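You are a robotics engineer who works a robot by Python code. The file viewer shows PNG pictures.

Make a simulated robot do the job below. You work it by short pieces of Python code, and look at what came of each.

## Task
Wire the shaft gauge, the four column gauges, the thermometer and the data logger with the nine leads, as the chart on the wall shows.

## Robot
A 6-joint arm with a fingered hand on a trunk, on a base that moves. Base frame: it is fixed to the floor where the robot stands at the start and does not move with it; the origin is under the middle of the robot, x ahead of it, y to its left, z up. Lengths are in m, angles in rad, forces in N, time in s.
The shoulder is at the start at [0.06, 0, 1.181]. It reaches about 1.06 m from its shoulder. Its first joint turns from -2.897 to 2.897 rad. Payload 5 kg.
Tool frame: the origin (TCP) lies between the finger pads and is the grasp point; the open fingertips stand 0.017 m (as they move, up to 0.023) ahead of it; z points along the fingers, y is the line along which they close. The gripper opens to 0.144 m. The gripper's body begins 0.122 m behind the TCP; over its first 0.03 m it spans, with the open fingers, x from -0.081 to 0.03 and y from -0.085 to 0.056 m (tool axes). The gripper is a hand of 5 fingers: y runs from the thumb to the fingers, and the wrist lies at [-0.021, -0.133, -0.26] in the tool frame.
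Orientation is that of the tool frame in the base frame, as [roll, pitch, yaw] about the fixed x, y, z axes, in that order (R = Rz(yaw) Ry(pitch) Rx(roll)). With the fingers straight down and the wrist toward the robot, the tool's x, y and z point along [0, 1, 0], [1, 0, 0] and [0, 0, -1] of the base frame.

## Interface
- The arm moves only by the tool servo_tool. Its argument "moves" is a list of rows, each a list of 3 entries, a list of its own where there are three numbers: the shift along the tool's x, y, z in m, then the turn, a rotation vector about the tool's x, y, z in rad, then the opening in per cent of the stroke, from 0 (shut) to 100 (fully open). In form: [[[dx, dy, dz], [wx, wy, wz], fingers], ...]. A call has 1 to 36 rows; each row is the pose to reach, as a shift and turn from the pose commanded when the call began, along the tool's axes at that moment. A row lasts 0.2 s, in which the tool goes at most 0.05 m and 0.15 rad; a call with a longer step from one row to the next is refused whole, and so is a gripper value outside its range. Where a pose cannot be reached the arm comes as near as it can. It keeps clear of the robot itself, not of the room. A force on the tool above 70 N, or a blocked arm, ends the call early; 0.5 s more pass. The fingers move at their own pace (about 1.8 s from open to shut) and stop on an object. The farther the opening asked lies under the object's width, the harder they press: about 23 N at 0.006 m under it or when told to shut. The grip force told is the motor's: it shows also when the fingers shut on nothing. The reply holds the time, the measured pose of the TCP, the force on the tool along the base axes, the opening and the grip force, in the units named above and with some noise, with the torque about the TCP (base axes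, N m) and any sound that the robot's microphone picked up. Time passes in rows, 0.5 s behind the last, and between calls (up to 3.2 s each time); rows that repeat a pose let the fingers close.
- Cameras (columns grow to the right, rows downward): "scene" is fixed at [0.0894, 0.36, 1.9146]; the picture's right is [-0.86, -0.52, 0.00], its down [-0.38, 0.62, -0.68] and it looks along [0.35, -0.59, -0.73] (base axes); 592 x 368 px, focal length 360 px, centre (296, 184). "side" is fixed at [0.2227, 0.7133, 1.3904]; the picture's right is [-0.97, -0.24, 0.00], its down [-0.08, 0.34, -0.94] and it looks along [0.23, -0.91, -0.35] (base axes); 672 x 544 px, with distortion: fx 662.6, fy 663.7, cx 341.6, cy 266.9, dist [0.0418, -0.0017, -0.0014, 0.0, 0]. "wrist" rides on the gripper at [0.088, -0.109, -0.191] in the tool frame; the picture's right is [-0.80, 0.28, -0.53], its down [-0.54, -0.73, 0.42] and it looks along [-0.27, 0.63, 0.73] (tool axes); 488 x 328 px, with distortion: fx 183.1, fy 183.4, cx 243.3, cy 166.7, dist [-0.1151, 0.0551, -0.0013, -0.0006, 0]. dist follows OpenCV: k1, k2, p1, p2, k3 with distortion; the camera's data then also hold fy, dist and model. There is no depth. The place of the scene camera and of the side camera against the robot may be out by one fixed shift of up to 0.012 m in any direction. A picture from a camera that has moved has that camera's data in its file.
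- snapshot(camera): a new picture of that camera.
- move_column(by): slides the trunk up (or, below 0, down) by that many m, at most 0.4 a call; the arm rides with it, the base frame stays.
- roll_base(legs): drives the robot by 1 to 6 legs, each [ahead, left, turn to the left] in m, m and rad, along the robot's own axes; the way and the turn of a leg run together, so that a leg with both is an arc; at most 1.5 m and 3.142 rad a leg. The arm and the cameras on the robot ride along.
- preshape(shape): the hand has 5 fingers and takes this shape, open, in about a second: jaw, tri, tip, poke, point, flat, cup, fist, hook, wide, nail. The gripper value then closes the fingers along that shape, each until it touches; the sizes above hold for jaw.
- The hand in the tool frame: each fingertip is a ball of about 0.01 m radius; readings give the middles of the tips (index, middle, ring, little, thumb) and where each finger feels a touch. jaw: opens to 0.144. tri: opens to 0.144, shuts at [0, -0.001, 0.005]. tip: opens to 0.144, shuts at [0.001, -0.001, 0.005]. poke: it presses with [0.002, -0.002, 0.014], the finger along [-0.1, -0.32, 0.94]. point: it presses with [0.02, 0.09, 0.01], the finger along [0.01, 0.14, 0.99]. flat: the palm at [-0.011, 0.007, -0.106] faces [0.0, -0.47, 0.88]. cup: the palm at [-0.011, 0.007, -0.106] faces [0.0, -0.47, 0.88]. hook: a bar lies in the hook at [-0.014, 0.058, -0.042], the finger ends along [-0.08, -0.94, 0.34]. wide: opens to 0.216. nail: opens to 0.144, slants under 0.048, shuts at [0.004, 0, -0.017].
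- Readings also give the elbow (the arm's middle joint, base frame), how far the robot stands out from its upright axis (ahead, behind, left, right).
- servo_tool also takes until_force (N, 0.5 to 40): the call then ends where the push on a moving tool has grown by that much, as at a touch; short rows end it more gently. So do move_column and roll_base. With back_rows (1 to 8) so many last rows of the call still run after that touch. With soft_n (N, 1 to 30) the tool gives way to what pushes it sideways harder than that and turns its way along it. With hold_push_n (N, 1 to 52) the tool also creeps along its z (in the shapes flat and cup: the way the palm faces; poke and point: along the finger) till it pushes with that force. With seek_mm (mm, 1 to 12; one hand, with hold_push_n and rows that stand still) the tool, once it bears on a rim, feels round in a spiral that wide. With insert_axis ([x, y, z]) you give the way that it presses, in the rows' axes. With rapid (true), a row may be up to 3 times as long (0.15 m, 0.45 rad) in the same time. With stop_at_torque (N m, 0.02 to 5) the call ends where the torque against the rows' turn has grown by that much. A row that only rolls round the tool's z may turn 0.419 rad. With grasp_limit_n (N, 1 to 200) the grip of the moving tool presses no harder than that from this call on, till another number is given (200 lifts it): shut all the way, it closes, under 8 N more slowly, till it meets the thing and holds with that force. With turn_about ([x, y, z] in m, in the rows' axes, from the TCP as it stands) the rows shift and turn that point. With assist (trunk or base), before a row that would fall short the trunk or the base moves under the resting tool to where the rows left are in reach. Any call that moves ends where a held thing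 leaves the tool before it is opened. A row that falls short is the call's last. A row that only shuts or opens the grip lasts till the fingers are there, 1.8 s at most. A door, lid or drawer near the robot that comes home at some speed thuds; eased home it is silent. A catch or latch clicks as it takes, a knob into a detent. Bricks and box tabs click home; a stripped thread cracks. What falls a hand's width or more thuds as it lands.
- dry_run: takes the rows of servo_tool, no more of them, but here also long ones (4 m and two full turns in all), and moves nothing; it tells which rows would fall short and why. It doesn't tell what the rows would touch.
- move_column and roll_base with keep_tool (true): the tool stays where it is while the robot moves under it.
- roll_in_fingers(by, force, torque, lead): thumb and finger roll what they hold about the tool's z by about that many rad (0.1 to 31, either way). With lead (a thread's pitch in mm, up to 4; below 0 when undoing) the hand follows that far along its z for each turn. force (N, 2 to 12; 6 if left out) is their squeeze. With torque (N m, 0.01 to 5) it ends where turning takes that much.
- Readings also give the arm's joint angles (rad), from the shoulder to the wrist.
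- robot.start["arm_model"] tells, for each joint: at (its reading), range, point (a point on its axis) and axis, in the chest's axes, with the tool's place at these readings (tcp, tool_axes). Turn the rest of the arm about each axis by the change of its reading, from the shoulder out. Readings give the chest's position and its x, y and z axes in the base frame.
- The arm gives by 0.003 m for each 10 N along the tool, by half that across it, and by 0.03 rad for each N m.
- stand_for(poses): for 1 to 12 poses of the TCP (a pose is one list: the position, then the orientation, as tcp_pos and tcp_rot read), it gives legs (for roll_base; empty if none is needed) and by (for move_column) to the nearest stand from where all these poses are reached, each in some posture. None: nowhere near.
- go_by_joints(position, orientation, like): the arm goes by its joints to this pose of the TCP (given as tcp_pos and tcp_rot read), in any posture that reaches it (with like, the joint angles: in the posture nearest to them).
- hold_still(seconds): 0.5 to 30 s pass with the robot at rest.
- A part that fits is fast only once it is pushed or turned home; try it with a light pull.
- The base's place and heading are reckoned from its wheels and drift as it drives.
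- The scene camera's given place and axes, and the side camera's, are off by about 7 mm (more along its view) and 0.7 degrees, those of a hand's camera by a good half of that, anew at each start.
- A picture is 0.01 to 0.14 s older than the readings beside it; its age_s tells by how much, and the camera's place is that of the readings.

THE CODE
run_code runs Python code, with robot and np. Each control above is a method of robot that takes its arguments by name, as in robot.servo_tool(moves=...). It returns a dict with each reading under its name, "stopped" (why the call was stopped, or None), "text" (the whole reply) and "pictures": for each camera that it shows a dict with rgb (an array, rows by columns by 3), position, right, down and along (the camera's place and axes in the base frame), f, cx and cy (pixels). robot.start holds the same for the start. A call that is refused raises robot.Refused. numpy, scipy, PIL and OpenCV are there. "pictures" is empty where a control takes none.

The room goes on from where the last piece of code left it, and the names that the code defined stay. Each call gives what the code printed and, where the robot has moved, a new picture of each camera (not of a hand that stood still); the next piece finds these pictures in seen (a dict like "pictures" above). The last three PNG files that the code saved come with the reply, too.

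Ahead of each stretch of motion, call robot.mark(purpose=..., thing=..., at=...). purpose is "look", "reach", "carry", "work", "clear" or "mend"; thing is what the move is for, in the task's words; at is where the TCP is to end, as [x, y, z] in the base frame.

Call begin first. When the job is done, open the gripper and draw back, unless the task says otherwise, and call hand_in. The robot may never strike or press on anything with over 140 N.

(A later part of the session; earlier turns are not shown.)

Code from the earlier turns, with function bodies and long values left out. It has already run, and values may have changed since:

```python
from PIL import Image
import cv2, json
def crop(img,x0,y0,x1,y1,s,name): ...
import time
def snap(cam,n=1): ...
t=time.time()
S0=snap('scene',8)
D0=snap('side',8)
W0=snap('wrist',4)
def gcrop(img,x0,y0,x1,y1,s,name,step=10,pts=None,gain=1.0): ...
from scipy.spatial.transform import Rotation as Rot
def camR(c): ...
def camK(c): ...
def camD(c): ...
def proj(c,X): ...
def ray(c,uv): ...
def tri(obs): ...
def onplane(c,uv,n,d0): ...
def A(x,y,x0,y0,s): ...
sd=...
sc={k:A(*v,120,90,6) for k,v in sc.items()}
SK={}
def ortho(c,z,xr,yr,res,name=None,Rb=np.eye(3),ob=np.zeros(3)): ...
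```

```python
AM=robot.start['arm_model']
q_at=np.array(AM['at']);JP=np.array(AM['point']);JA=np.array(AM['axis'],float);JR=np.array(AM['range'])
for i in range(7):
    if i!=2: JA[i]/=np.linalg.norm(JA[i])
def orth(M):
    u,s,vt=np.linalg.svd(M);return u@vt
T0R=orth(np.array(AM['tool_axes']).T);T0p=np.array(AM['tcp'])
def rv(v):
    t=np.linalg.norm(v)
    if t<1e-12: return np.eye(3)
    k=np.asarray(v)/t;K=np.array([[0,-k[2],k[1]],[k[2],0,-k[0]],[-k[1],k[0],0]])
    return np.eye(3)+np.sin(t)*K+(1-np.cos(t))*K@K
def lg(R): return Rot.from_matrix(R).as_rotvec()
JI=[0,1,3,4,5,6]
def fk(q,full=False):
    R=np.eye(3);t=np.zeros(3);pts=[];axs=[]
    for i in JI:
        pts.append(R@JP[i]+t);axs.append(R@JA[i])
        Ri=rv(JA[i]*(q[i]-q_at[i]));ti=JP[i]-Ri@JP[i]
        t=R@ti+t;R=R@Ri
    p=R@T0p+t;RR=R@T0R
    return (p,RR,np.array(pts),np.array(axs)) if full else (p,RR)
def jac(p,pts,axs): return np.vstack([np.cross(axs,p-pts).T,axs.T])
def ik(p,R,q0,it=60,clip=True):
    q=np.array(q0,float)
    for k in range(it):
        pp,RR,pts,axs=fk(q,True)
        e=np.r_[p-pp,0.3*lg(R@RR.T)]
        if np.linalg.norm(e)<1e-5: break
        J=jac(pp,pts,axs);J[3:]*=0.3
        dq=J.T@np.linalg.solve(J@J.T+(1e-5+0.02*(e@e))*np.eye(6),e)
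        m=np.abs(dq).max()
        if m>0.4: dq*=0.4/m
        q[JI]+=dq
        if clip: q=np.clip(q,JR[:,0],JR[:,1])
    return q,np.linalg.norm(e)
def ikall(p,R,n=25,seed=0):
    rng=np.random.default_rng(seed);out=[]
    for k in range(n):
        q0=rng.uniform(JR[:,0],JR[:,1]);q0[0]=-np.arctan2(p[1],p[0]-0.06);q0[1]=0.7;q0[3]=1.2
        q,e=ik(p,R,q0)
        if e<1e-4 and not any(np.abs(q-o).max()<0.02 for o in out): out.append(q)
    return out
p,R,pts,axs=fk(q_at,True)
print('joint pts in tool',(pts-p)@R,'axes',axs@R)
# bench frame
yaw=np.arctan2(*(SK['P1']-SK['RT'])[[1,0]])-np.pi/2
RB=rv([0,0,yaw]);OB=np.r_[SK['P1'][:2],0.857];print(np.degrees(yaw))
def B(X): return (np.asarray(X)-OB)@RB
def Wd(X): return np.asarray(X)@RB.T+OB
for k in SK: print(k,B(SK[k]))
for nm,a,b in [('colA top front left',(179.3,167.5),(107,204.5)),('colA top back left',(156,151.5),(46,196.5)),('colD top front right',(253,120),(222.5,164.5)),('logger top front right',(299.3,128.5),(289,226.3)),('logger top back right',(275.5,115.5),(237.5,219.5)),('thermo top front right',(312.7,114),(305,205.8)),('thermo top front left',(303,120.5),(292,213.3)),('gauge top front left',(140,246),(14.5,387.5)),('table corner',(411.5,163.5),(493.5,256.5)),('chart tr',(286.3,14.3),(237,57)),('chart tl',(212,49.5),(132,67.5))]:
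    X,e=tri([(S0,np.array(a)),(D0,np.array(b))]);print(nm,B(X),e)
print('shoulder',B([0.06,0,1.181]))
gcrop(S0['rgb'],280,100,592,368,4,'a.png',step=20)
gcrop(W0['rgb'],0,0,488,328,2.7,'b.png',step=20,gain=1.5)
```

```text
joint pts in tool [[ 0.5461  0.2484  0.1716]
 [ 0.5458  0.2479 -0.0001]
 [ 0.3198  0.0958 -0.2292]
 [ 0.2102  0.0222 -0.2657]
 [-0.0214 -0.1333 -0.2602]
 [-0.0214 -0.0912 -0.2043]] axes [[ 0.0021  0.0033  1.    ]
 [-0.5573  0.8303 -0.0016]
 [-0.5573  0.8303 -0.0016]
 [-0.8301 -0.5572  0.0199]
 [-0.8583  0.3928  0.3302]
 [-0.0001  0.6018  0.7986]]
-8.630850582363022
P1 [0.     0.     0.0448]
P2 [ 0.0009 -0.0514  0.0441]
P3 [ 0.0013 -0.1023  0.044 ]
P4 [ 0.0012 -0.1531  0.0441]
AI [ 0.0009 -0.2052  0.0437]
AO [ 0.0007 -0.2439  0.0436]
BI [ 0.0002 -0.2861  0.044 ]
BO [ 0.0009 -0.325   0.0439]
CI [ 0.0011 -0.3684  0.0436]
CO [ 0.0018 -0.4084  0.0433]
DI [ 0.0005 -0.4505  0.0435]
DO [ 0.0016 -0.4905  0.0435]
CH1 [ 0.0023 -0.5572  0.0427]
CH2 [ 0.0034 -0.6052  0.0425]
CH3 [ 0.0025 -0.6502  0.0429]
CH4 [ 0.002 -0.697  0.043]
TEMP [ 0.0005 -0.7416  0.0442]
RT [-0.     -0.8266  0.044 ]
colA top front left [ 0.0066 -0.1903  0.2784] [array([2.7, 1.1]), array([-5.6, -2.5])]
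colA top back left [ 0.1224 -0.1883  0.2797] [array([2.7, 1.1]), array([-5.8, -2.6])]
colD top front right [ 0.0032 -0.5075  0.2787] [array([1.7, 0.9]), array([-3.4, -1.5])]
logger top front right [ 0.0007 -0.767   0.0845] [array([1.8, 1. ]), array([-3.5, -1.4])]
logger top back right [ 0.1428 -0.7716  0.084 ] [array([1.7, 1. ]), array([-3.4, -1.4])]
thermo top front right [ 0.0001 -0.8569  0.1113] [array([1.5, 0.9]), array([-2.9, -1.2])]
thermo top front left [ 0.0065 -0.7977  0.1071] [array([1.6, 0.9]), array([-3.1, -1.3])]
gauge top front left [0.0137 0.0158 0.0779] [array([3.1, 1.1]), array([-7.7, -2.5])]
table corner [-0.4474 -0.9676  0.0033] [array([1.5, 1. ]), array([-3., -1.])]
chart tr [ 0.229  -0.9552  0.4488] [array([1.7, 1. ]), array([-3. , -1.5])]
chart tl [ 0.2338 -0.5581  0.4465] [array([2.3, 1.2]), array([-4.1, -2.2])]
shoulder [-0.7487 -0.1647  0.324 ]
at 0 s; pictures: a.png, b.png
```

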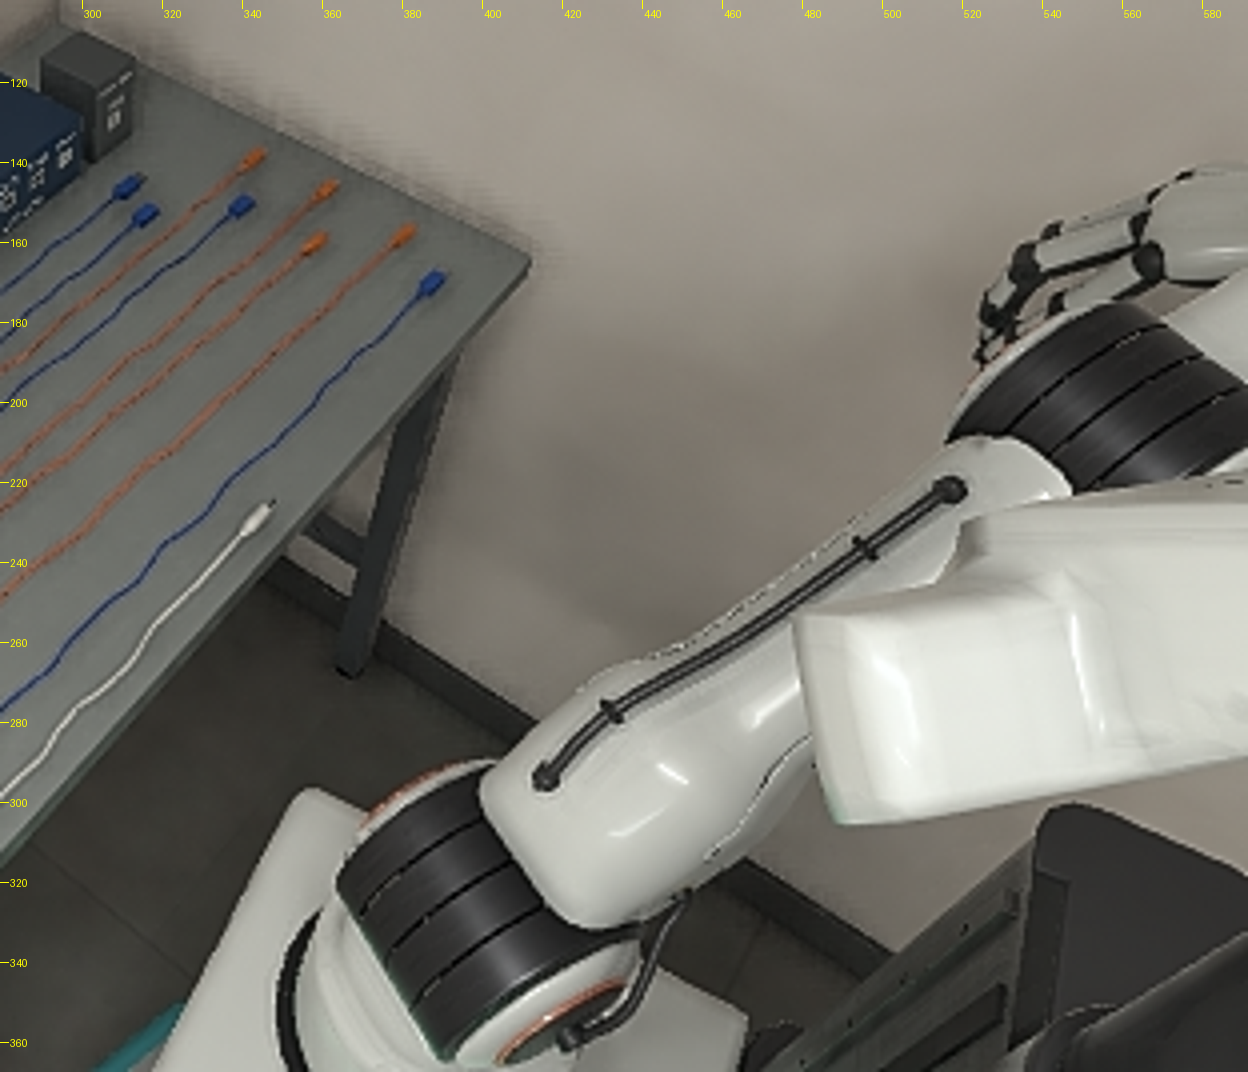

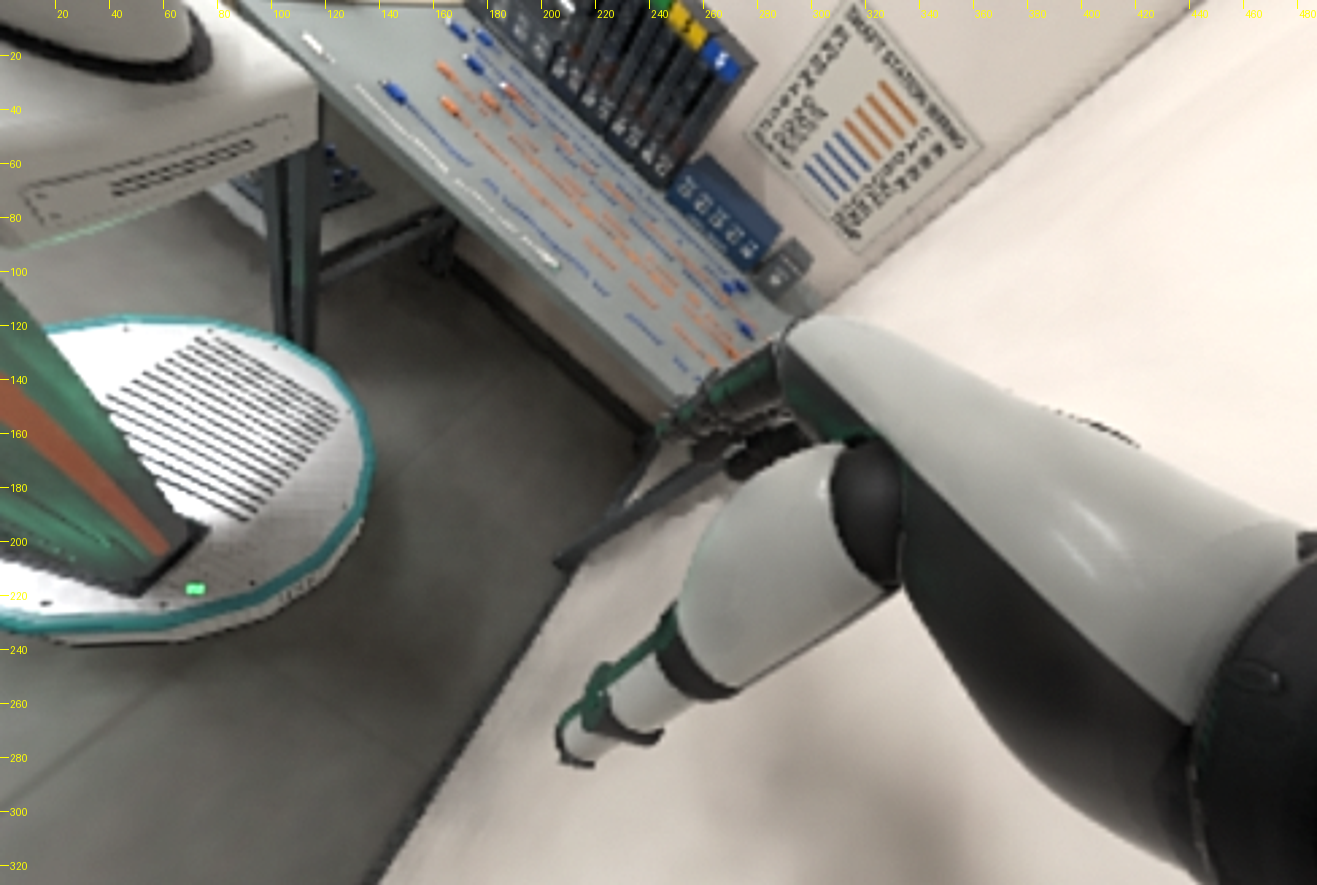

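```python
def Rgrip(d,th):
    d=np.array([d[0],d[1],0.]);d/=np.linalg.norm(d);Z=np.array([0,0,1.])
    x=d*np.cos(th)+Z*np.sin(th);z=d*np.sin(th)-Z*np.cos(th);return np.array([x,np.cross(z,x),z]).T
CH0=np.array([-0.0011,-0.0019,1.1811])
Lp=[(-0.047,-0.06),(-0.09,-0.04),(-0.125,-0.19),(-0.155,-0.125),(-0.2,-0.19),(-0.225,-0.115),(-0.3,-0.185),(-0.372,-0.14),(-0.42,-0.04)]
Rp=[(-0.045,-0.785),(-0.088,-0.76),(-0.125,-0.85),(-0.16,-0.845),(-0.21,-0.79),(-0.23,-0.73),(-0.27,-0.67),(-0.38,-0.87),(-0.415,-0.5)]
th=np.radians(35)
def show(nm,pb,d,ch):
    p=Wd(pb)-ch;R=RB@Rgrip(d,th)
    s=ikall(p,R,12);print(nm,[list(np.round(q[JI],2)) for q in s if q[3]>0.05])
np.set_printoptions(legacy='1.25')
for i in [0,2,6,7,8]: show('L%d'%(i+1),[*Lp[i],0.015],(0,1),CH0)
for k in ['P1','P4','AO','DO']: show(k,B(SK[k])+[-0.02,0,0.005],(1,0),CH0)
chR=Wd([-0.64,-0.58,0.324])-RB@np.array([0.06,0,0]);print(chR)
for i in [0,1,2,3,6,7,8]: show('R%d'%(i+1),[*Rp[i],0.015],(0,-1),chR)
for i in [7,8]: show('L%d'%(i+1),[*Lp[i],0.015],(0,1),chR)
for k in ['AI','DI','CH1','CH4','TEMP','RT']: show(k,B(SK[k])+[-0.02,0,0.005],(1,0),chR)
```

```text
L1 [[0.26, 0.87, 1.63, 1.51, 0.64, -1.55], [0.26, 0.87, 1.63, -1.31, -0.64, 1.92]]
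L3 [[0.52, 0.79, 1.8, 1.35, 0.82, -1.73], [0.52, 0.79, 1.8, -1.36, -0.82, 1.84]]
L7 [[0.69, 0.56, 2.32, 1.48, 0.92, -2.18], [0.69, 0.56, 2.32, -1.18, -0.92, 1.45]]
L8 [[0.68, 0.48, 2.55, 1.62, 0.96, -2.4], [0.68, 0.48, 2.55, -1.01, -0.96, 1.25]]
L9 []
P1 [[-0.34, 0.94, 1.38, -1.41, 1.18, 2.65], [-0.34, 0.94, 1.38, 2.38, -1.18, 0.16]]
P4 [[-0.1, 0.82, 1.62, -1.54, 0.95, 2.78], [-0.1, 0.82, 1.62, 2.1, -0.95, 0.14]]
AO [[0.05, 0.79, 1.68, -1.64, 0.82, 2.83], [0.05, 0.79, 1.68, 1.94, -0.82, 0.12]]
DO [[0.48, 0.85, 1.56, -1.77, 0.5, 2.79], [0.48, 0.85, 1.56, 1.63, -0.5, -0.09]]
[ 0.0459 -0.418   1.181 ]
R1 [[0.22, 1.3, 0.77, -1.3, 2.18, 2.61]]
R2 [[0.19, 1.14, 1.1, -1.16, 2.0, 2.82]]
R3 [[0.32, 1.06, 1.25, -1.16, 1.83, 2.85]]
R4 [[0.33, 0.97, 1.42, -1.12, 1.73, 2.94]]
R7 [[0.02, 0.76, 1.87, -0.86, 1.57, -3.0]]
R8 [[0.48, 0.62, 2.17, -1.14, 1.27, -2.96], [0.48, 0.62, 2.17, 2.7, -1.27, 0.89]]
R9 [[-0.43, 0.64, 2.13, -0.47, 1.46, -2.73], [-0.43, 0.64, 2.13, -2.78, -1.46, 1.25]]
L8 [[-0.95, 0.49, 2.52, -2.86, 0.86, -2.59], [-0.95, 0.49, 2.52, 0.73, -0.86, 1.0]]
L9 [[-1.19, 0.57, 2.3, -2.45, 0.77, -2.76], [-1.19, 0.57, 2.3, 1.09, -0.77, 0.78]]
AI [[-0.68, 1.04, 1.19, -1.33, 1.51, 2.61], [-0.68, 1.04, 1.19, 2.69, -1.51, 0.35]]
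DI [[-0.36, 0.7, 1.85, -1.51, 1.08, 2.95], [-0.36, 0.7, 1.85, 2.21, -1.08, 0.39]]
CH1 [[-0.16, 0.63, 1.99, 1.96, -0.94, 0.41]]
CH4 [[0.14, 0.59, 2.07, 1.61, -0.77, 0.42]]
TEMP [[0.24, 0.59, 2.07, 1.5, -0.72, 0.41]]
RT [[0.42, 0.62, 2.02, 1.3, -0.61, 0.4]]
at 0 s; pictures: none, as the robot has not moved
```

```python
WC=np.array([-0.0214,-0.1333,-0.2602])
def wrap(a): return (a+np.pi)%(2*np.pi)-np.pi
def sub1(a,u,v):
    u=u-a*(a@u);v=v-a*(a@v);return np.arctan2(a@np.cross(u,v),u@v)
def ikan(p,R,br,qs=None):
    # position of the wrist by Newton, wrist angles in closed form; br=+1/-1
    w=p+R@WC
    q=np.array([-np.arctan2(w[1],w[0]-0.06),0.8,0,1.6,0,0,0.]) if qs is None else np.array(qs,float)
    for k in range(25):
        pp,RR,pts,axs=fk(q,True);e=w-pts[4]
        if np.linalg.norm(e)<1e-5:break
        J=np.cross(axs[:3],pts[4]-pts[:3]).T
        dq=np.linalg.solve(J.T@J+1e-5*np.eye(3),J.T@e);dq*=min(1,0.5/np.abs(dq).max());q[[0,1,3]]+=dq
    else: return None
    R3=rv(JA[0]*(q[0]-q_at[0]))@rv(JA[1]*(q[1]-q_at[1]))@rv(JA[3]*(q[3]-q_at[3]))
    M=R3.T@R@T0R.T;a5,a6,a7=JA[4],JA[5],JA[6];t=M@a7
    c=a5@a6;al=((a5@t)-c*(a6@a7))/(1-c*c);be=((a6@a7)-c*(a5@t))/(1-c*c);n=np.cross(a5,a6)
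    g2=(1-al*al-be*be-2*al*be*c)/(n@n)
    if g2<0: return None
    for s in (1,-1):
        z=al*a5+be*a6+s*np.sqrt(g2)*n
        d6=sub1(a6,a7,z);d5=sub1(a5,z,t);N=(rv(a5*d5)@rv(a6*d6)).T@M
        o=np.cross(a7,[1,0,0]);d7=sub1(a7,o,N@o)
        qq=q.copy();qq[4:]=wrap(q_at[4:]+[d5,d6,d7])
        if qq[5]*br>=0: return qq
    return qq
def marg(q):
    if q is None: return -9
    m=np.minimum(q-JR[:,0],JR[:,1]-q)[JI]
    return min(m.min(),q[3]-0.35)
def qb(pb,d,th,S,br,dz=0):
    ch=Wd([S[0],S[1],0.324+dz])-np.array([0.06,0,0]);return ikan(Wd(pb)-ch,RB@Rgrip(d,th),br)
print(qb([*Rp[0],0.015],(0,-1),th,(-0.64,-0.58),1))
jobs=[('R1',Rp[0],'CH1'),('R2',Rp[1],'CH3'),('R3',Rp[2],'BI'),('R4',Rp[3],'CH4'),('R5',Rp[4],'DI'),('R6',Rp[5],'AI'),('R7',Rp[6],'CI'),('R8',Rp[7],'CH2'),('R9',Rp[8],'RT')]
t=time.time()
for thd in (35,45):
 for dz in (0,-0.12):
  for br in (1,-1):
    print('tilt',thd,'dz',dz,'branch',br)
    for su in (-0.62,-0.68,-0.75):
        row=[]
        for sv in (-0.17,-0.3,-0.38,-0.46,-0.54,-0.62):
            s=''
            for nm,pp,k in jobs:
                m=min(marg(qb([*pp,0.015],(0,-1),np.radians(thd),(su,sv),br,dz)),marg(qb(B(SK[k])+[-0.03,0,0.005],(1,0),np.radians(thd),(su,sv),br,dz)))
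                s+=nm[1] if m>0.04 else '.'
            row.append(s)
        print(su,row)
print(time.time()-t)
```

```text
[ 0.2054  1.2948  0.      0.786  -1.288   2.1847  2.6218]
tilt 35 dz 0 branch 1
-0.62 ['....5..89', '.2.4...89', '...4....9', '..3.....9', '..3.....9', '..3...7..']
-0.68 ['.........', '.....6..9', '..3..6...', '..3......', '..3......', '..3......']
-0.75 ['......78.', '....5678.', '....56789', '...456..9', '...456..9', '...45...9']
tilt 35 dz 0 branch -1
-0.62 ['....5678.', '....56789', '.......8.', '.......8.', '.......8.', '.......89']
-0.68 ['......789', '.......8.', '.......8.', '.......8.', '.......8.', '.2......9']
-0.75 ['.......8.', '.......8.', '.......8.', '.......8.', '.........', '........9']
tilt 35 dz -0.12 branch 1
-0.62 ['....5678.', '.2345678.', '12345678.', '123456.89', '12345...9', '1234....9']
-0.68 ['....5678.', '...45678.', '.2345678.', '.2345678.', '.23456..9', '.23456..9']
-0.75 ['.....6789', '....5678.', '....5678.', '...45678.', '...45678.', '..345.78.']
tilt 35 dz -0.12 branch -1
-0.62 ['.....678.', '.......8.', '.......8.', '.......8.', '.......89', '1.......9']
-0.68 ['.......8.', '.......8.', '.......8.', '.......8.', '.2......9', '.2......9']
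-0.75 ['.......8.', '.......8.', '.......8.', '.........', '........9', '..3...7.9']
tilt 45 dz 0 branch 1
-0.62 ['....5...9', '..3......', '1234..78.', '12....78.', '1......89', '1....6.89']
-0.68 ['....56.89', '...45....', '.2.4....9', '.2.4...89', '.2.4...89', '.23....89']
-0.75 ['......789', '....5...9', '........9', '...4....9', '...4....9', '........9']
tilt 45 dz 0 branch -1
-0.62 ['....56789', '..3456789', '..345678.', '.......8.', '.......8.', '.......89']
-0.68 ['....56789', '....5678.', '.......8.', '.......8.', '.......8.', '.......89']
-0.75 ['......78.', '.......8.', '.......8.', '.......8.', '.......8.', '........9']
tilt 45 dz -0.12 branch 1
-0.62 ['....5.78.', '12.4.....', '.2.4....9', '...4....9', '..3.....9', '..3.....9']
-0.68 ['.......8.', '...4....9', '.....6..9', '..3.....9', '..3......', '..3......']
-0.75 ['.....6.8.', '.....6...', '.....67..', '....567..', '....56...', '..3.56...']
tilt 45 dz -0.12 branch -1
-0.62 ['...456789', '...45678.', '....5..8.', '.......8.', '.......89', '........9']
-0.68 ['....56789', '.......8.', '.......8.', '.......8.', '.......89', '.2......9']
-0.75 ['.......8.', '.......8.', '.......8.', '.......8.', '........9', '..3...7.9']
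13.677382707595825
at 0 s; pictures: none, as the robot has not moved
```

```python
LOG=[];ST={}
def upd(r):
    d={k:v for k,v in r.items() if k!='pictures'};LOG.append(d);ST.clear();ST.update(d);return r
upd(robot.start)
def pose(r=None):
    r=r or ST
    return np.array(r['tcp_pos'],float),Rot.from_euler('xyz',r['tcp_rot']).as_matrix()
robot.mark(purpose='reach',thing='left plug of the first blue lead',at=[float(x) for x in Wd([-0.047,-0.06,0.015])])
r=upd(robot.preshape(shape='tip'));print(r['text']);print(repr(r['tcp_pos']),repr(r['tcp_rot']))
```

```text
time: 0.9
tcp_pos: [-0.1925, -0.547, 1.1806]
tcp_rot: [3.141, 0.0, 1.564]
force: [-0.1, 0.5, 0.5]
torque: [0.0, 0.06, 0.04]
opening: 0.1397
finger_force: 0.0
shape: tip
fingertips: [[0.0012, 0.0755, 0.0061], [-0.0131, -0.0051, -0.0603], [-0.0359, -0.0098, -0.0711], [-0.0514, -0.0123, -0.0793], [-0.0006, -0.0832, 0.0029]]
joint angles: [2.168, 0.759, 0.0, 0.827, -0.38, 2.436, -3.007]
elbow: [-0.0943, -0.2267, 1.4093]
trunk travel left (down, up): [-0.59, 0.0]
robot x, y, heading: [-0.0017, -0.0009, 0.003]
stands out: [0.319, 0.393, 0.319, 0.635]
chest position: [-0.0012, -0.0019, 1.1811]
chest axes: [[1.0, 0.0, 0.0015], [0.0, 1.0, 0.0013], [-0.0015, -0.0013, 1.0]]
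[-0.1925, -0.547, 1.1806] [3.141, 0.0, 1.564]
at 1 s; pictures: scene, wrist, side
```

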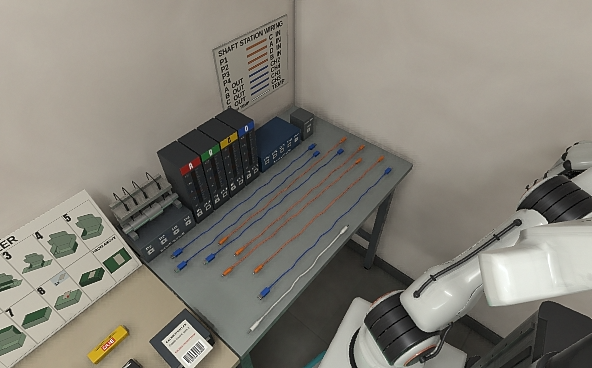

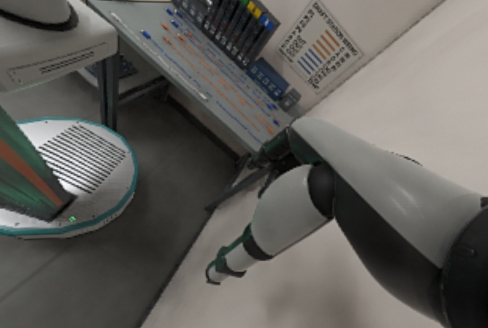

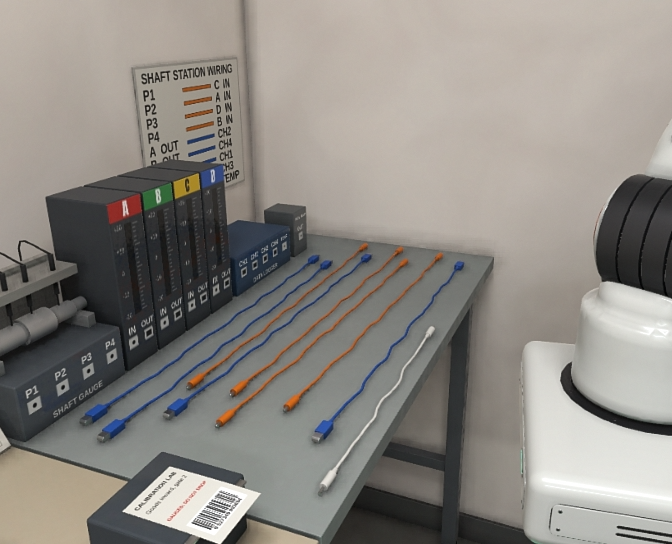

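```python
from scipy.interpolate import CubicSpline, PchipInterpolator
def chest(r=None):
    r=r or ST
    return np.array(r['chest position'],float),orth(np.array(r['chest axes'],float).T)
def fkw(q,full=False):
    c,C=chest();o=fk(q,full)
    if full: return C@o[0]+c,C@o[1],o[2]@C.T+c,o[3]@C.T
    return C@o[0]+c,C@o[1]
def ikw(p,R,br,qs=None):
    c,C=chest();return ikan(C.T@(p-c),C.T@R,br,qs)
def qnow(): return np.array(ST['joint angles'],float)
def dense(way,n=200):
    # way: list of (p,R); smooth curve through them
    ps=np.array([w[0] for w in way]);Rs=[w[1] for w in way]
    s=[0]
    for i in range(1,len(way)): s.append(s[-1]+max(np.linalg.norm(ps[i]-ps[i-1])/0.045,np.linalg.norm(lg(Rs[i]@Rs[i-1].T))/0.135,1e-3))
    s=np.array(s);Rm=Rs[len(Rs)//2] if len(Rs)>2 else Rs[0]
    rs=np.array([lg(R@Rm.T) for R in Rs]);t=np.linspace(0,s[-1],n)
    if len(way)==2:
        pp=ps[0]+np.outer(t/s[-1],ps[1]-ps[0]);rr=rs[0]+np.outer(t/s[-1],rs[1]-rs[0])
    else:
        pp=PchipInterpolator(s,ps@RB)(t)@RB.T;rr=PchipInterpolator(s,rs)(t)
    return [(pp[i],rv(rr[i])@Rm) for i in range(n)]
def sample(path,v=0.045,w=0.135,r0=2,r1=3,extra=None):
    c=[0]
    for i in range(1,len(path)):
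        d=max(np.linalg.norm(path[i][0]-path[i-1][0])/v,np.linalg.norm(lg(path[i][1]@path[i-1][1].T))/w,1e-9)
        if extra is not None: d=max(d,extra[i])
        c.append(c[-1]+d)
    c=np.array(c);n=1
    while True:
        k=np.arange(n);sp=np.minimum(1,np.minimum((k+1)/(r0+1),(n-k)/(r1+1)))
        if sp.sum()>=c[-1]: break
        n+=1
    ss=np.cumsum(sp)/sp.sum()*c[-1];out=[]
    for x in ss:
        f=np.interp(x,c,np.arange(len(c)));i=min(int(f),len(c)-2);a=f-i
        out.append((path[i][0]*(1-a)+path[i+1][0]*a,rv(a*lg(path[i+1][1]@path[i][1].T))@path[i][1]))
    return out
def rows(ps,op,base=None):
    p0,R0=base or pose()
    ops=np.full(len(ps),op,float) if np.ndim(op)==0 else op
    return [[[float(x) for x in R0.T@(p-p0)],[float(x) for x in lg(R0.T@R)],float(o)] for (p,R),o in zip(ps,ops)]
def brief(r):
    p,R=pose(r)
    print('t',r['time'],'stop',r['stopped'],'B',B(p),'F(b)',np.array(r['force'])@RB,'T',np.array(r['torque'])@RB,'op',r['opening'],'ff',r['finger_force'],'q',np.array(r['joint angles'])[JI])
    known=('time','tcp_pos','tcp_rot','force','torque','opening','finger_force','shape','fingertips','joint angles','elbow','trunk travel','robot x','stands out','chest ')
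    for l in r['text'].split('\n'):
        if not l.startswith(known): print('   >',l)
def servo(mv,**kw):
    r=upd(robot.servo_tool(moves=mv,**kw));brief(r);return r
def jpath(qa,qb_,n=200):
    p0,R0=pose();pa,Ra=fkw(qa);dp=p0-pa;dR=R0@Ra.T
    out=[]
    for a in np.linspace(0,1,n):
        p,R=fkw(qa+(qb_-qa)*a);out.append((p+dp*(1-a),rv((1-a)*lg(dR))@R))
    return out
def trace(ps,br,every=1):
    q=qnow()
    for i,(p,R) in enumerate(ps):
        q2=ikw(p,R,br)
        if i%every==0 or i==len(ps)-1: print(i,B(p).round(3),'wrist',B(p+R@WC).round(3),None if q2 is None else q2[JI].round(2))
print(fkw(qnow())[0]-pose()[0],lg(fkw(qnow())[1]@pose()[1].T))
TH=np.radians(33)
V1=(Wd([-0.33,-0.56,0.24]),RB@Rgrip((0,1),np.radians(12)))
V2=(Wd([-0.17,-0.2,0.14]),RB@Rgrip((0,1),np.radians(28)))
V3=(Wd([-0.065,-0.07,0.065]),RB@Rgrip((0,1),TH))
Vm=(Wd([-0.62,-0.72,0.31]),RB@Rgrip((0,1),np.radians(4)))
ps=sample(dense([pose(),Vm,V1,V2,V3]));trace(ps,1)
```

```text
[0.0022 0.0021 0.0029] [-0.0014  0.0018 -0.0012]
0 [-0.901 -0.743  0.324] wrist [-1.031 -0.783  0.584] [ 2.15  0.74  0.86 -0.34  2.39 -2.95]
1 [-0.871 -0.743  0.323] wrist [-1.002 -0.781  0.583] [ 2.11  0.68  0.96 -0.26  2.28 -2.85]
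2 [-0.827 -0.741  0.322] wrist [-0.958 -0.778  0.582] [ 2.05  0.61  1.08 -0.16  2.15 -2.71]
3 [-0.782 -0.738  0.32 ] wrist [-0.914 -0.774  0.58 ] [ 1.99  0.55  1.17 -0.08  2.03 -2.59]
4 [-0.737 -0.734  0.318] wrist [-0.87  -0.769  0.577] [ 1.92  0.51  1.25 -0.01  1.93 -2.47]
5 [-0.693 -0.729  0.315] wrist [-0.826 -0.765  0.574] [ 1.85  0.47  1.31  0.05  1.85 -2.37]
6 [-0.648 -0.724  0.312] wrist [-0.782 -0.761  0.57 ] [ 1.78  0.45  1.35  0.1   1.77 -2.27]
7 [-0.604 -0.717  0.309] wrist [-0.737 -0.758  0.566] [ 1.7   0.44  1.38  0.13  1.71 -2.18]
8 [-0.561 -0.706  0.303] wrist [-0.694 -0.751  0.56 ] [ 1.63  0.43  1.41  0.17  1.65 -2.1 ]
9 [-0.52  -0.69   0.295] wrist [-0.652 -0.739  0.552] [ 1.56  0.41  1.45  0.21  1.58 -2.02]
10 [-0.48  -0.672  0.286] wrist [-0.613 -0.724  0.542] [ 1.48  0.4   1.49  0.25  1.51 -1.95]
11 [-0.442 -0.65   0.277] wrist [-0.575 -0.707  0.532] [ 1.41  0.39  1.53  0.29  1.44 -1.88]
12 [-0.405 -0.626  0.266] wrist [-0.538 -0.688  0.52 ] [ 1.34  0.38  1.57  0.33  1.37 -1.81]
13 [-0.371 -0.599  0.255] wrist [-0.504 -0.666  0.508] [ 1.27  0.38  1.61  0.37  1.31 -1.75]
14 [-0.339 -0.57   0.244] wrist [-0.472 -0.643  0.494] [ 1.2   0.37  1.65  0.42  1.25 -1.69]
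15 [-0.312 -0.536  0.232] wrist [-0.445 -0.616  0.481] [ 1.13  0.37  1.7   0.46  1.19 -1.64]
16 [-0.29  -0.498  0.221] wrist [-0.423 -0.586  0.467] [ 1.06  0.35  1.75  0.51  1.13 -1.6 ]
17 [-0.272 -0.459  0.211] wrist [-0.405 -0.554  0.454] [ 1.    0.34  1.81  0.57  1.08 -1.56]
18 [-0.257 -0.418  0.202] wrist [-0.39  -0.521  0.441] [ 0.93  0.32  1.87  0.63  1.02 -1.53]
19 [-0.242 -0.376  0.192] wrist [-0.376 -0.487  0.428] [ 0.86  0.31  1.92  0.7   0.97 -1.5 ]
20 [-0.228 -0.335  0.182] wrist [-0.362 -0.453  0.414] [ 0.79  0.31  1.97  0.78  0.91 -1.48]
21 [-0.214 -0.294  0.171] wrist [-0.347 -0.419  0.4  ] [ 0.72  0.31  2.    0.87  0.86 -1.46]
22 [-0.198 -0.254  0.159] wrist [-0.331 -0.386  0.384] [ 0.64  0.34  2.02  0.96  0.81 -1.45]
23 [-0.179 -0.215  0.146] wrist [-0.312 -0.354  0.367] [ 0.56  0.37  2.01  1.06  0.76 -1.45]
24 [-0.156 -0.179  0.131] wrist [-0.29  -0.323  0.348] [ 0.48  0.43  1.98  1.15  0.71 -1.46]
25 [-0.132 -0.146  0.114] wrist [-0.265 -0.295  0.328] [ 0.41  0.5   1.93  1.24  0.68 -1.46]
26 [-0.106 -0.114  0.095] wrist [-0.239 -0.268  0.306] [ 0.35  0.59  1.87  1.32  0.65 -1.47]
27 [-0.086 -0.092  0.08 ] wrist [-0.219 -0.249  0.289] [ 0.31  0.65  1.8   1.37  0.63 -1.46]
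28 [-0.072 -0.077  0.07 ] wrist [-0.205 -0.236  0.277] [ 0.28  0.7   1.76  1.4   0.62 -1.46]
29 [-0.065 -0.07   0.065] wrist [-0.198 -0.23   0.272] [ 0.27  0.72  1.73  1.41  0.61 -1.45]
at 1 s; pictures: none, as the robot has not moved
```

```python
VIEWS={}
def look(name,cams=('wrist','side','scene'),n=3):
    d={c:snap(c,n) for c in cams};d['st']=dict(ST);VIEWS[name]=d;return d
VIEWS['v0']={'wrist':W0,'side':D0,'scene':S0,'st':LOG[0]}
full=dense([pose(),Vm,V1,V2,V3])
k=int(np.argmin([abs(B(p)[1]+0.46) for p,R in full]))
ps=sample(full[:k+1]);mv=rows(ps,21)
print(robot.dry_run(moves=mv)['text'])
r=servo(mv);print(B(ps[-1][0]),lg(pose()[1]@ps[-1][1].T));print(r['fingertips'])
v=look('v1')
gcrop(v['wrist']['rgb'],0,0,488,328,2.7,'a.png',step=20,gain=1.4)
```

```text
every row is in reach
fingertips at the last pose, as now bent (base frame): [[0.562, -0.369, 1.062], [0.478, -0.389, 1.123], [0.469, -0.413, 1.126], [0.463, -0.43, 1.129], [0.405, -0.348, 1.066]]
t 6.0 stop None B [-0.274  -0.4553  0.2118] F(b) [ 0.8748  0.2339 -0.2   ] T [-0.0312  0.0054  0.02  ] op 0.0288 ff 0.1 q [ 0.995  0.328  1.82   0.571  1.072 -1.559]
   > joints allow a turn about the tool's z of: [3.142, -1.222]
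[-0.2729 -0.4604  0.2119] [-0.0043  0.0012  0.005 ]
[[-0.0008, 0.0255, 0.006], [-0.0122, -0.0055, -0.0669], [-0.0348, -0.0097, -0.0777], [-0.0519, -0.0116, -0.0868], [0.0, -0.0255, 0.0035]]
at 6 s; pictures: scene, wrist, side, a.png
```

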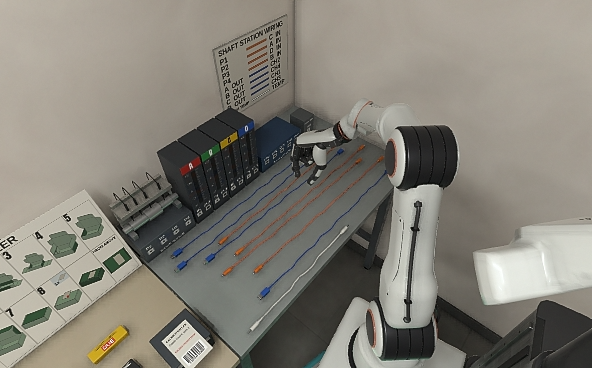

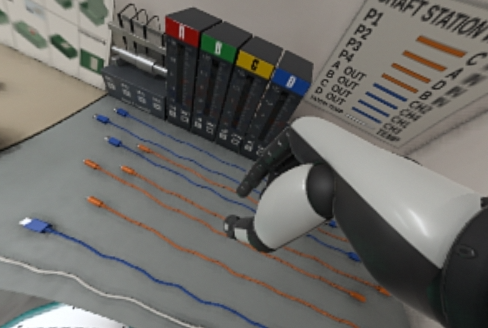

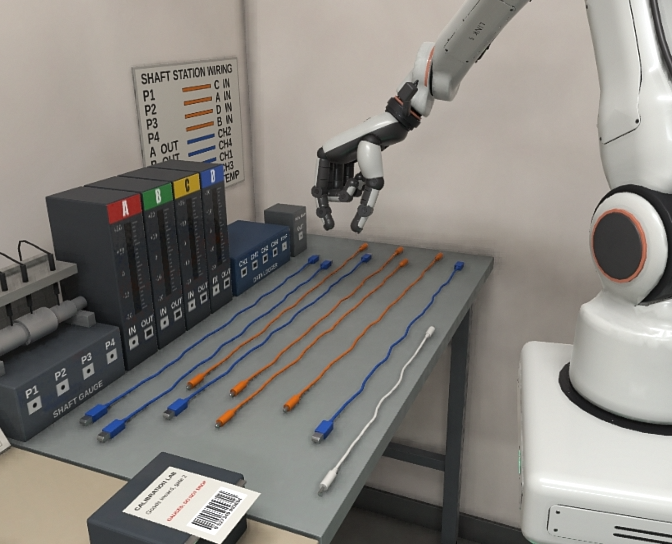

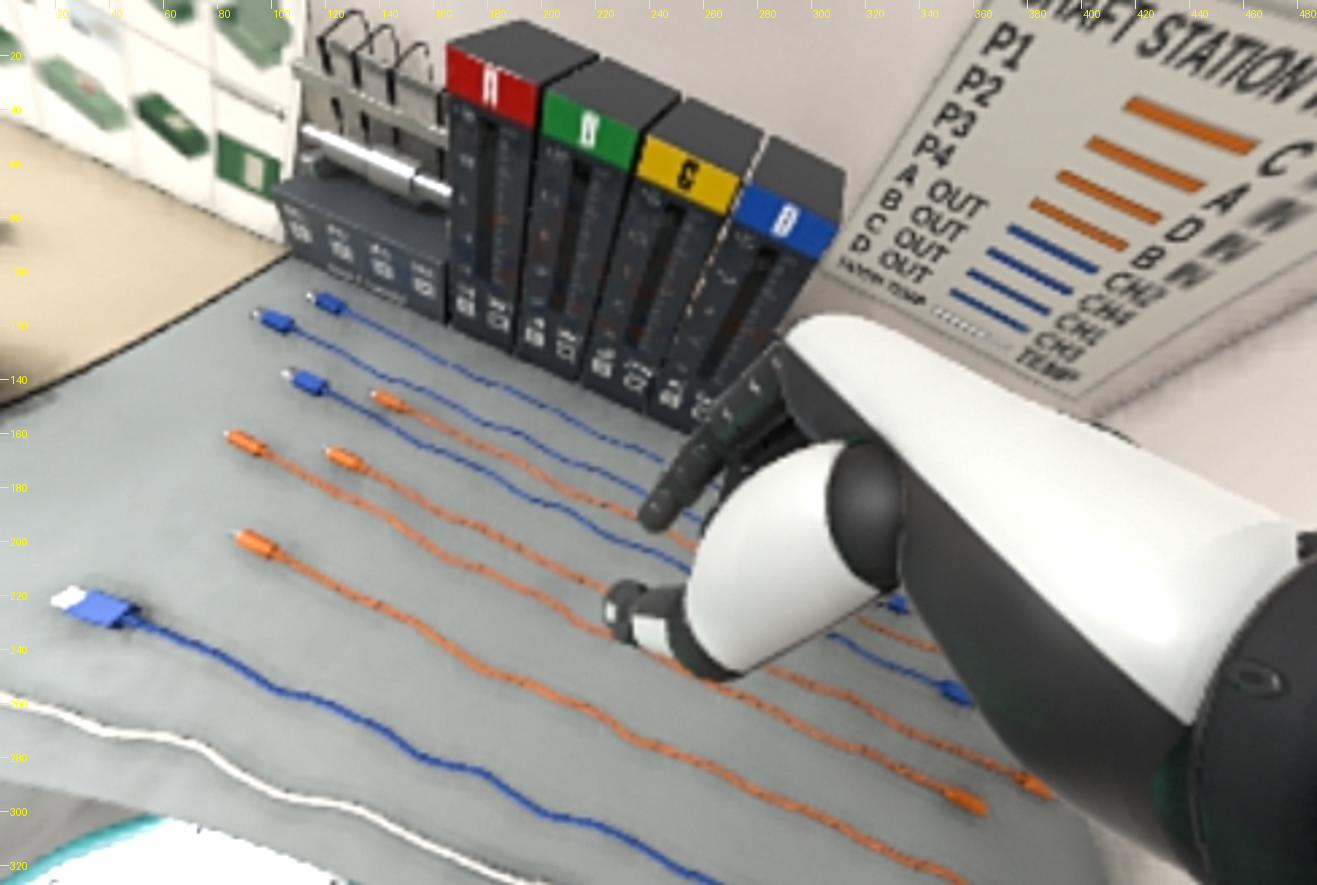

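```python
v=VIEWS['v1'];p,R=pose(v['st'])
tips=np.array(v['st']['fingertips'])
for c,nm,box,s in [('side','a.png',(290,70,450,250),6),('scene','b.png',(270,90,390,200),9)]:
    pts=proj(v[c],p+tips@R.T);print(c,pts)
    gcrop(v[c]['rgb'],*box,s,nm,pts=pts,gain=1.3)
def toolplane(c,p,R,xt,name,yr=(-0.16,0.1),zr=(-0.26,0.04),res=0.0003,off=(0,0)):
    from PIL import ImageDraw
    ys=np.arange(yr[1],yr[0],-res);zs=np.arange(zr[0],zr[1],res);Z,Y=np.meshgrid(zs,ys,indexing='ij')
    X=p+np.c_[np.full(Z.size,xt),Y.ravel(),Z.ravel()]@R.T
    uv=(proj(c,X)+off).astype(np.float32).reshape(Z.shape+(2,))
    I=Image.fromarray(cv2.remap(np.clip(c['rgb']*1.3,0,255).astype(np.uint8),uv[...,0],uv[...,1],cv2.INTER_CUBIC));d=ImageDraw.Draw(I)
    for y in np.arange(-0.16,0.1,0.02):
        r=(yr[1]-y)/res;d.line([r,0,r,I.size[1]],fill=(255,255,0) if abs(y)<1e-6 else (120,160,120));d.text((r+2,2),'%.2f'%y,fill=(0,0,0))
    for z in np.arange(-0.26,0.04,0.02):
        r=(z-zr[0])/res;d.line([0,r,I.size[0],r],fill=(255,255,0) if abs(z)<1e-6 else (120,160,120));d.text((2,r),'%.2f'%z,fill=(0,0,0))
    I.save(name)
toolplane(v['side'],p,R,0.005,'c.png')
print((v['side']['position']-p)@R)
```

```text
side [[329.2041 221.55  ]
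 [352.5263 181.5895]
 [359.8734 176.6032]
 [364.6653 172.3507]
 [356.4777 223.2614]]
scene [[299.9194 176.0244]
 [313.8791 160.3079]
 [319.6713 155.8968]
 [323.7436 152.1836]
 [312.1202 182.6132]]
[ 1.0715 -0.4159 -0.0199]
at 6 s; pictures: a.png, b.png, c.png
```

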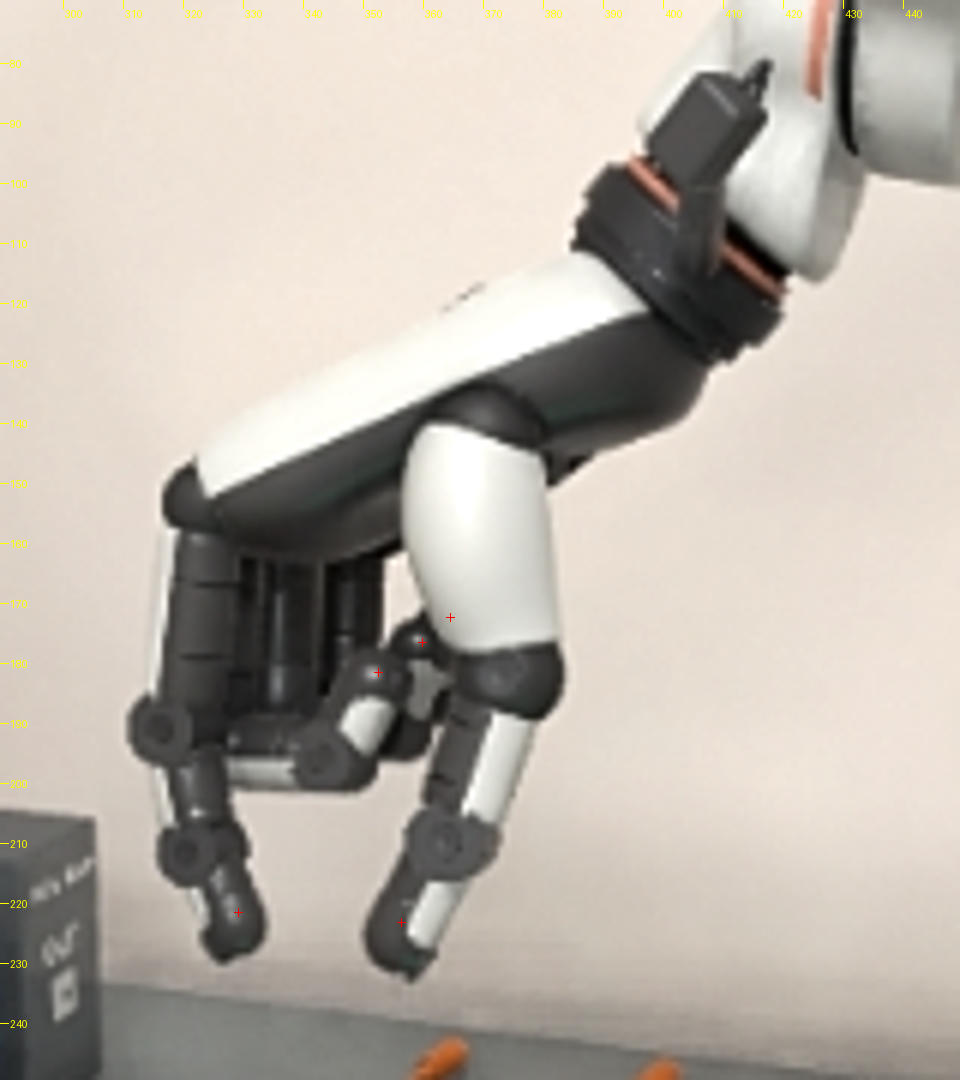

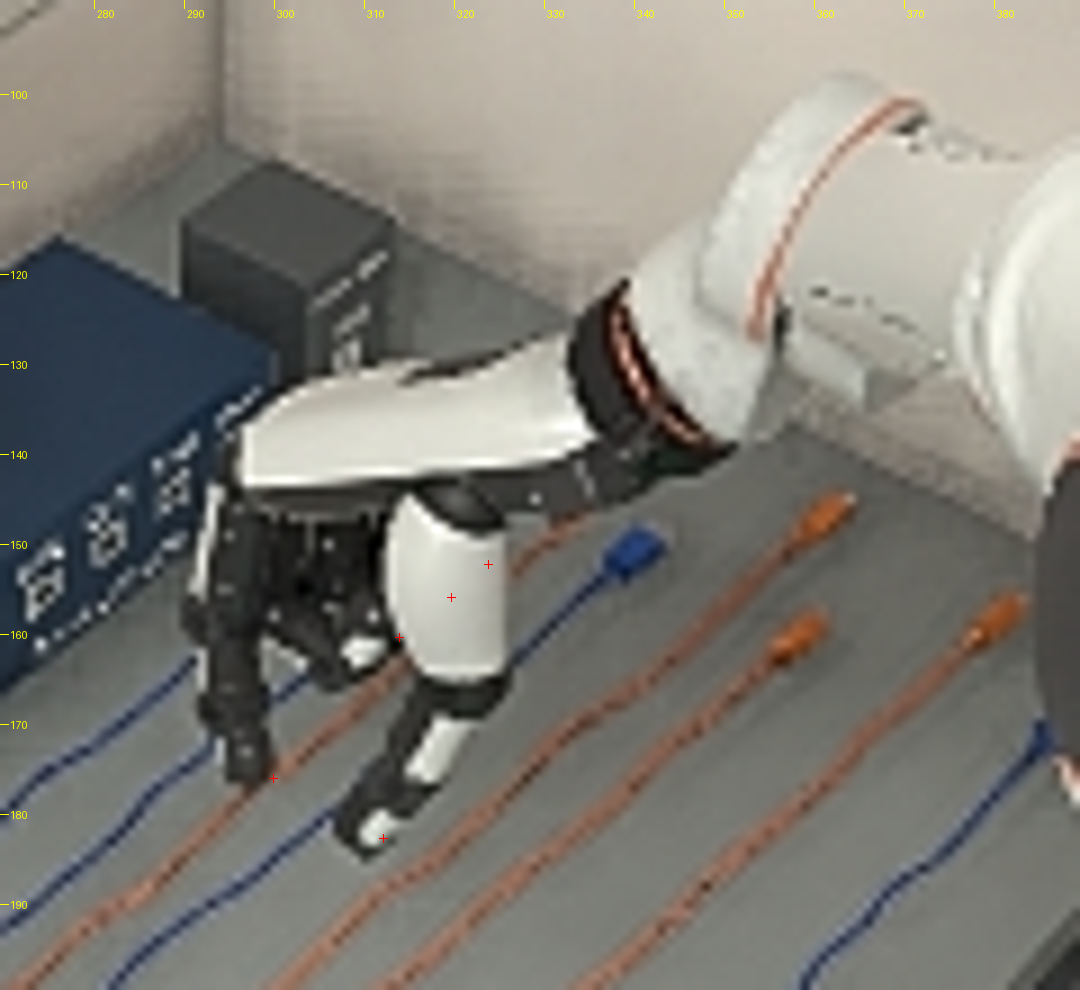

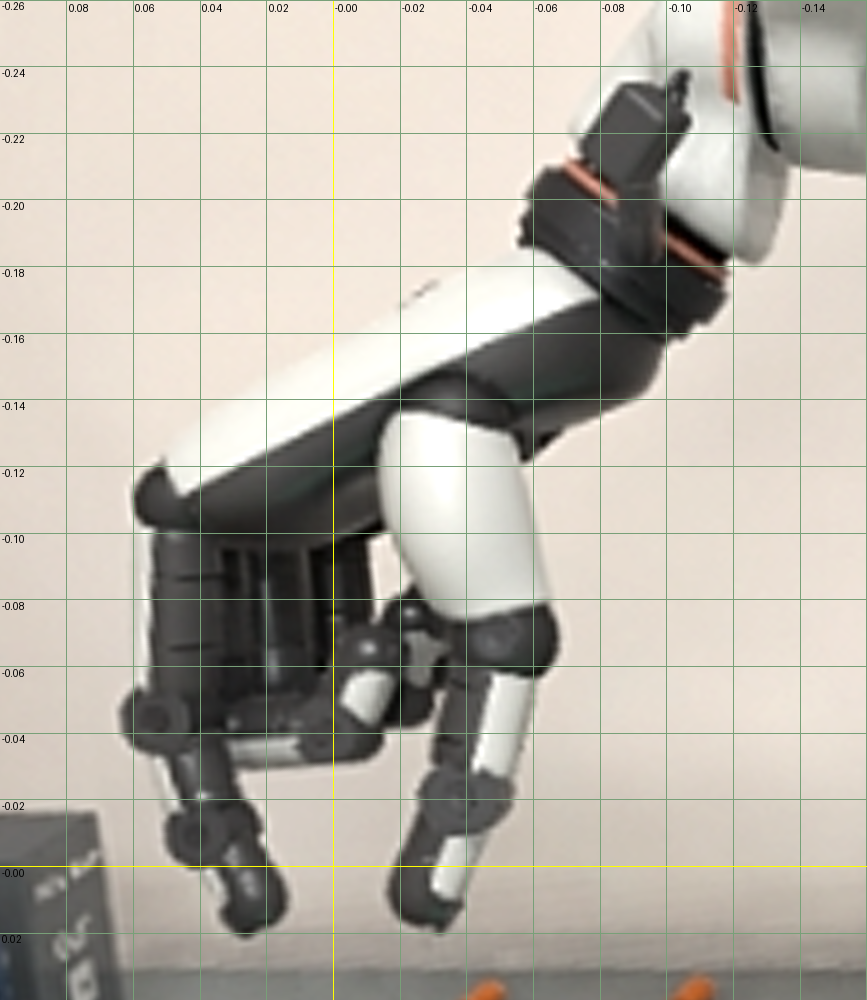

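```python
robot.mark(purpose='reach',thing='left plug of the second blue lead',at=[float(x) for x in Wd([-0.09,-0.04,0.015])])
V2=(Wd([-0.20,-0.24,0.15]),RB@Rgrip((0,1),np.radians(27)))
V3=(Wd([-0.115,-0.075,0.085]),RB@Rgrip((0,1),TH))
ps=sample(dense([pose(),V2,V3]));mv=rows(ps,20)
print(robot.dry_run(moves=mv)['text'])
r=servo(mv);print(B(ps[-1][0]),lg(pose()[1]@ps[-1][1].T));print(r['fingertips'])
v=look('v2')
gcrop(v['wrist']['rgb'],100,20,380,260,5,'a.png',step=10,gain=1.3)
gcrop(v['side']['rgb'],60,240,280,460,6,'b.png',gain=1.2,pts=proj(v['side'],pose()[0]+np.array(r['fingertips'])@pose()[1].T))
```

```text
every row is in reach
fingertips at the last pose, as now bent (base frame): [[0.727, -0.01, 0.937], [0.69, -0.054, 0.991], [0.681, -0.079, 0.988], [0.676, -0.097, 0.986], [0.677, -0.003, 0.938]]
t 9.8 stop None B [-0.1112 -0.0773  0.0859] F(b) [ 0.4043  0.6682 -0.1   ] T [-0.0114  0.0084  0.    ] op 0.0283 ff 0.1 q [ 0.293  0.586  1.906  1.443  0.628 -1.52 ]
   > joints allow a turn about the tool's z of: [0.175, -1.745]
[-0.115 -0.075  0.085] [ 0.0009  0.0055 -0.0026]
[[-0.0008, 0.0255, 0.006], [-0.0122, -0.0055, -0.0669], [-0.0348, -0.0097, -0.0777], [-0.0519, -0.0116, -0.0868], [0.0, -0.0255, 0.0035]]
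at 10 s; pictures: scene, wrist, side, a.png, b.png
```

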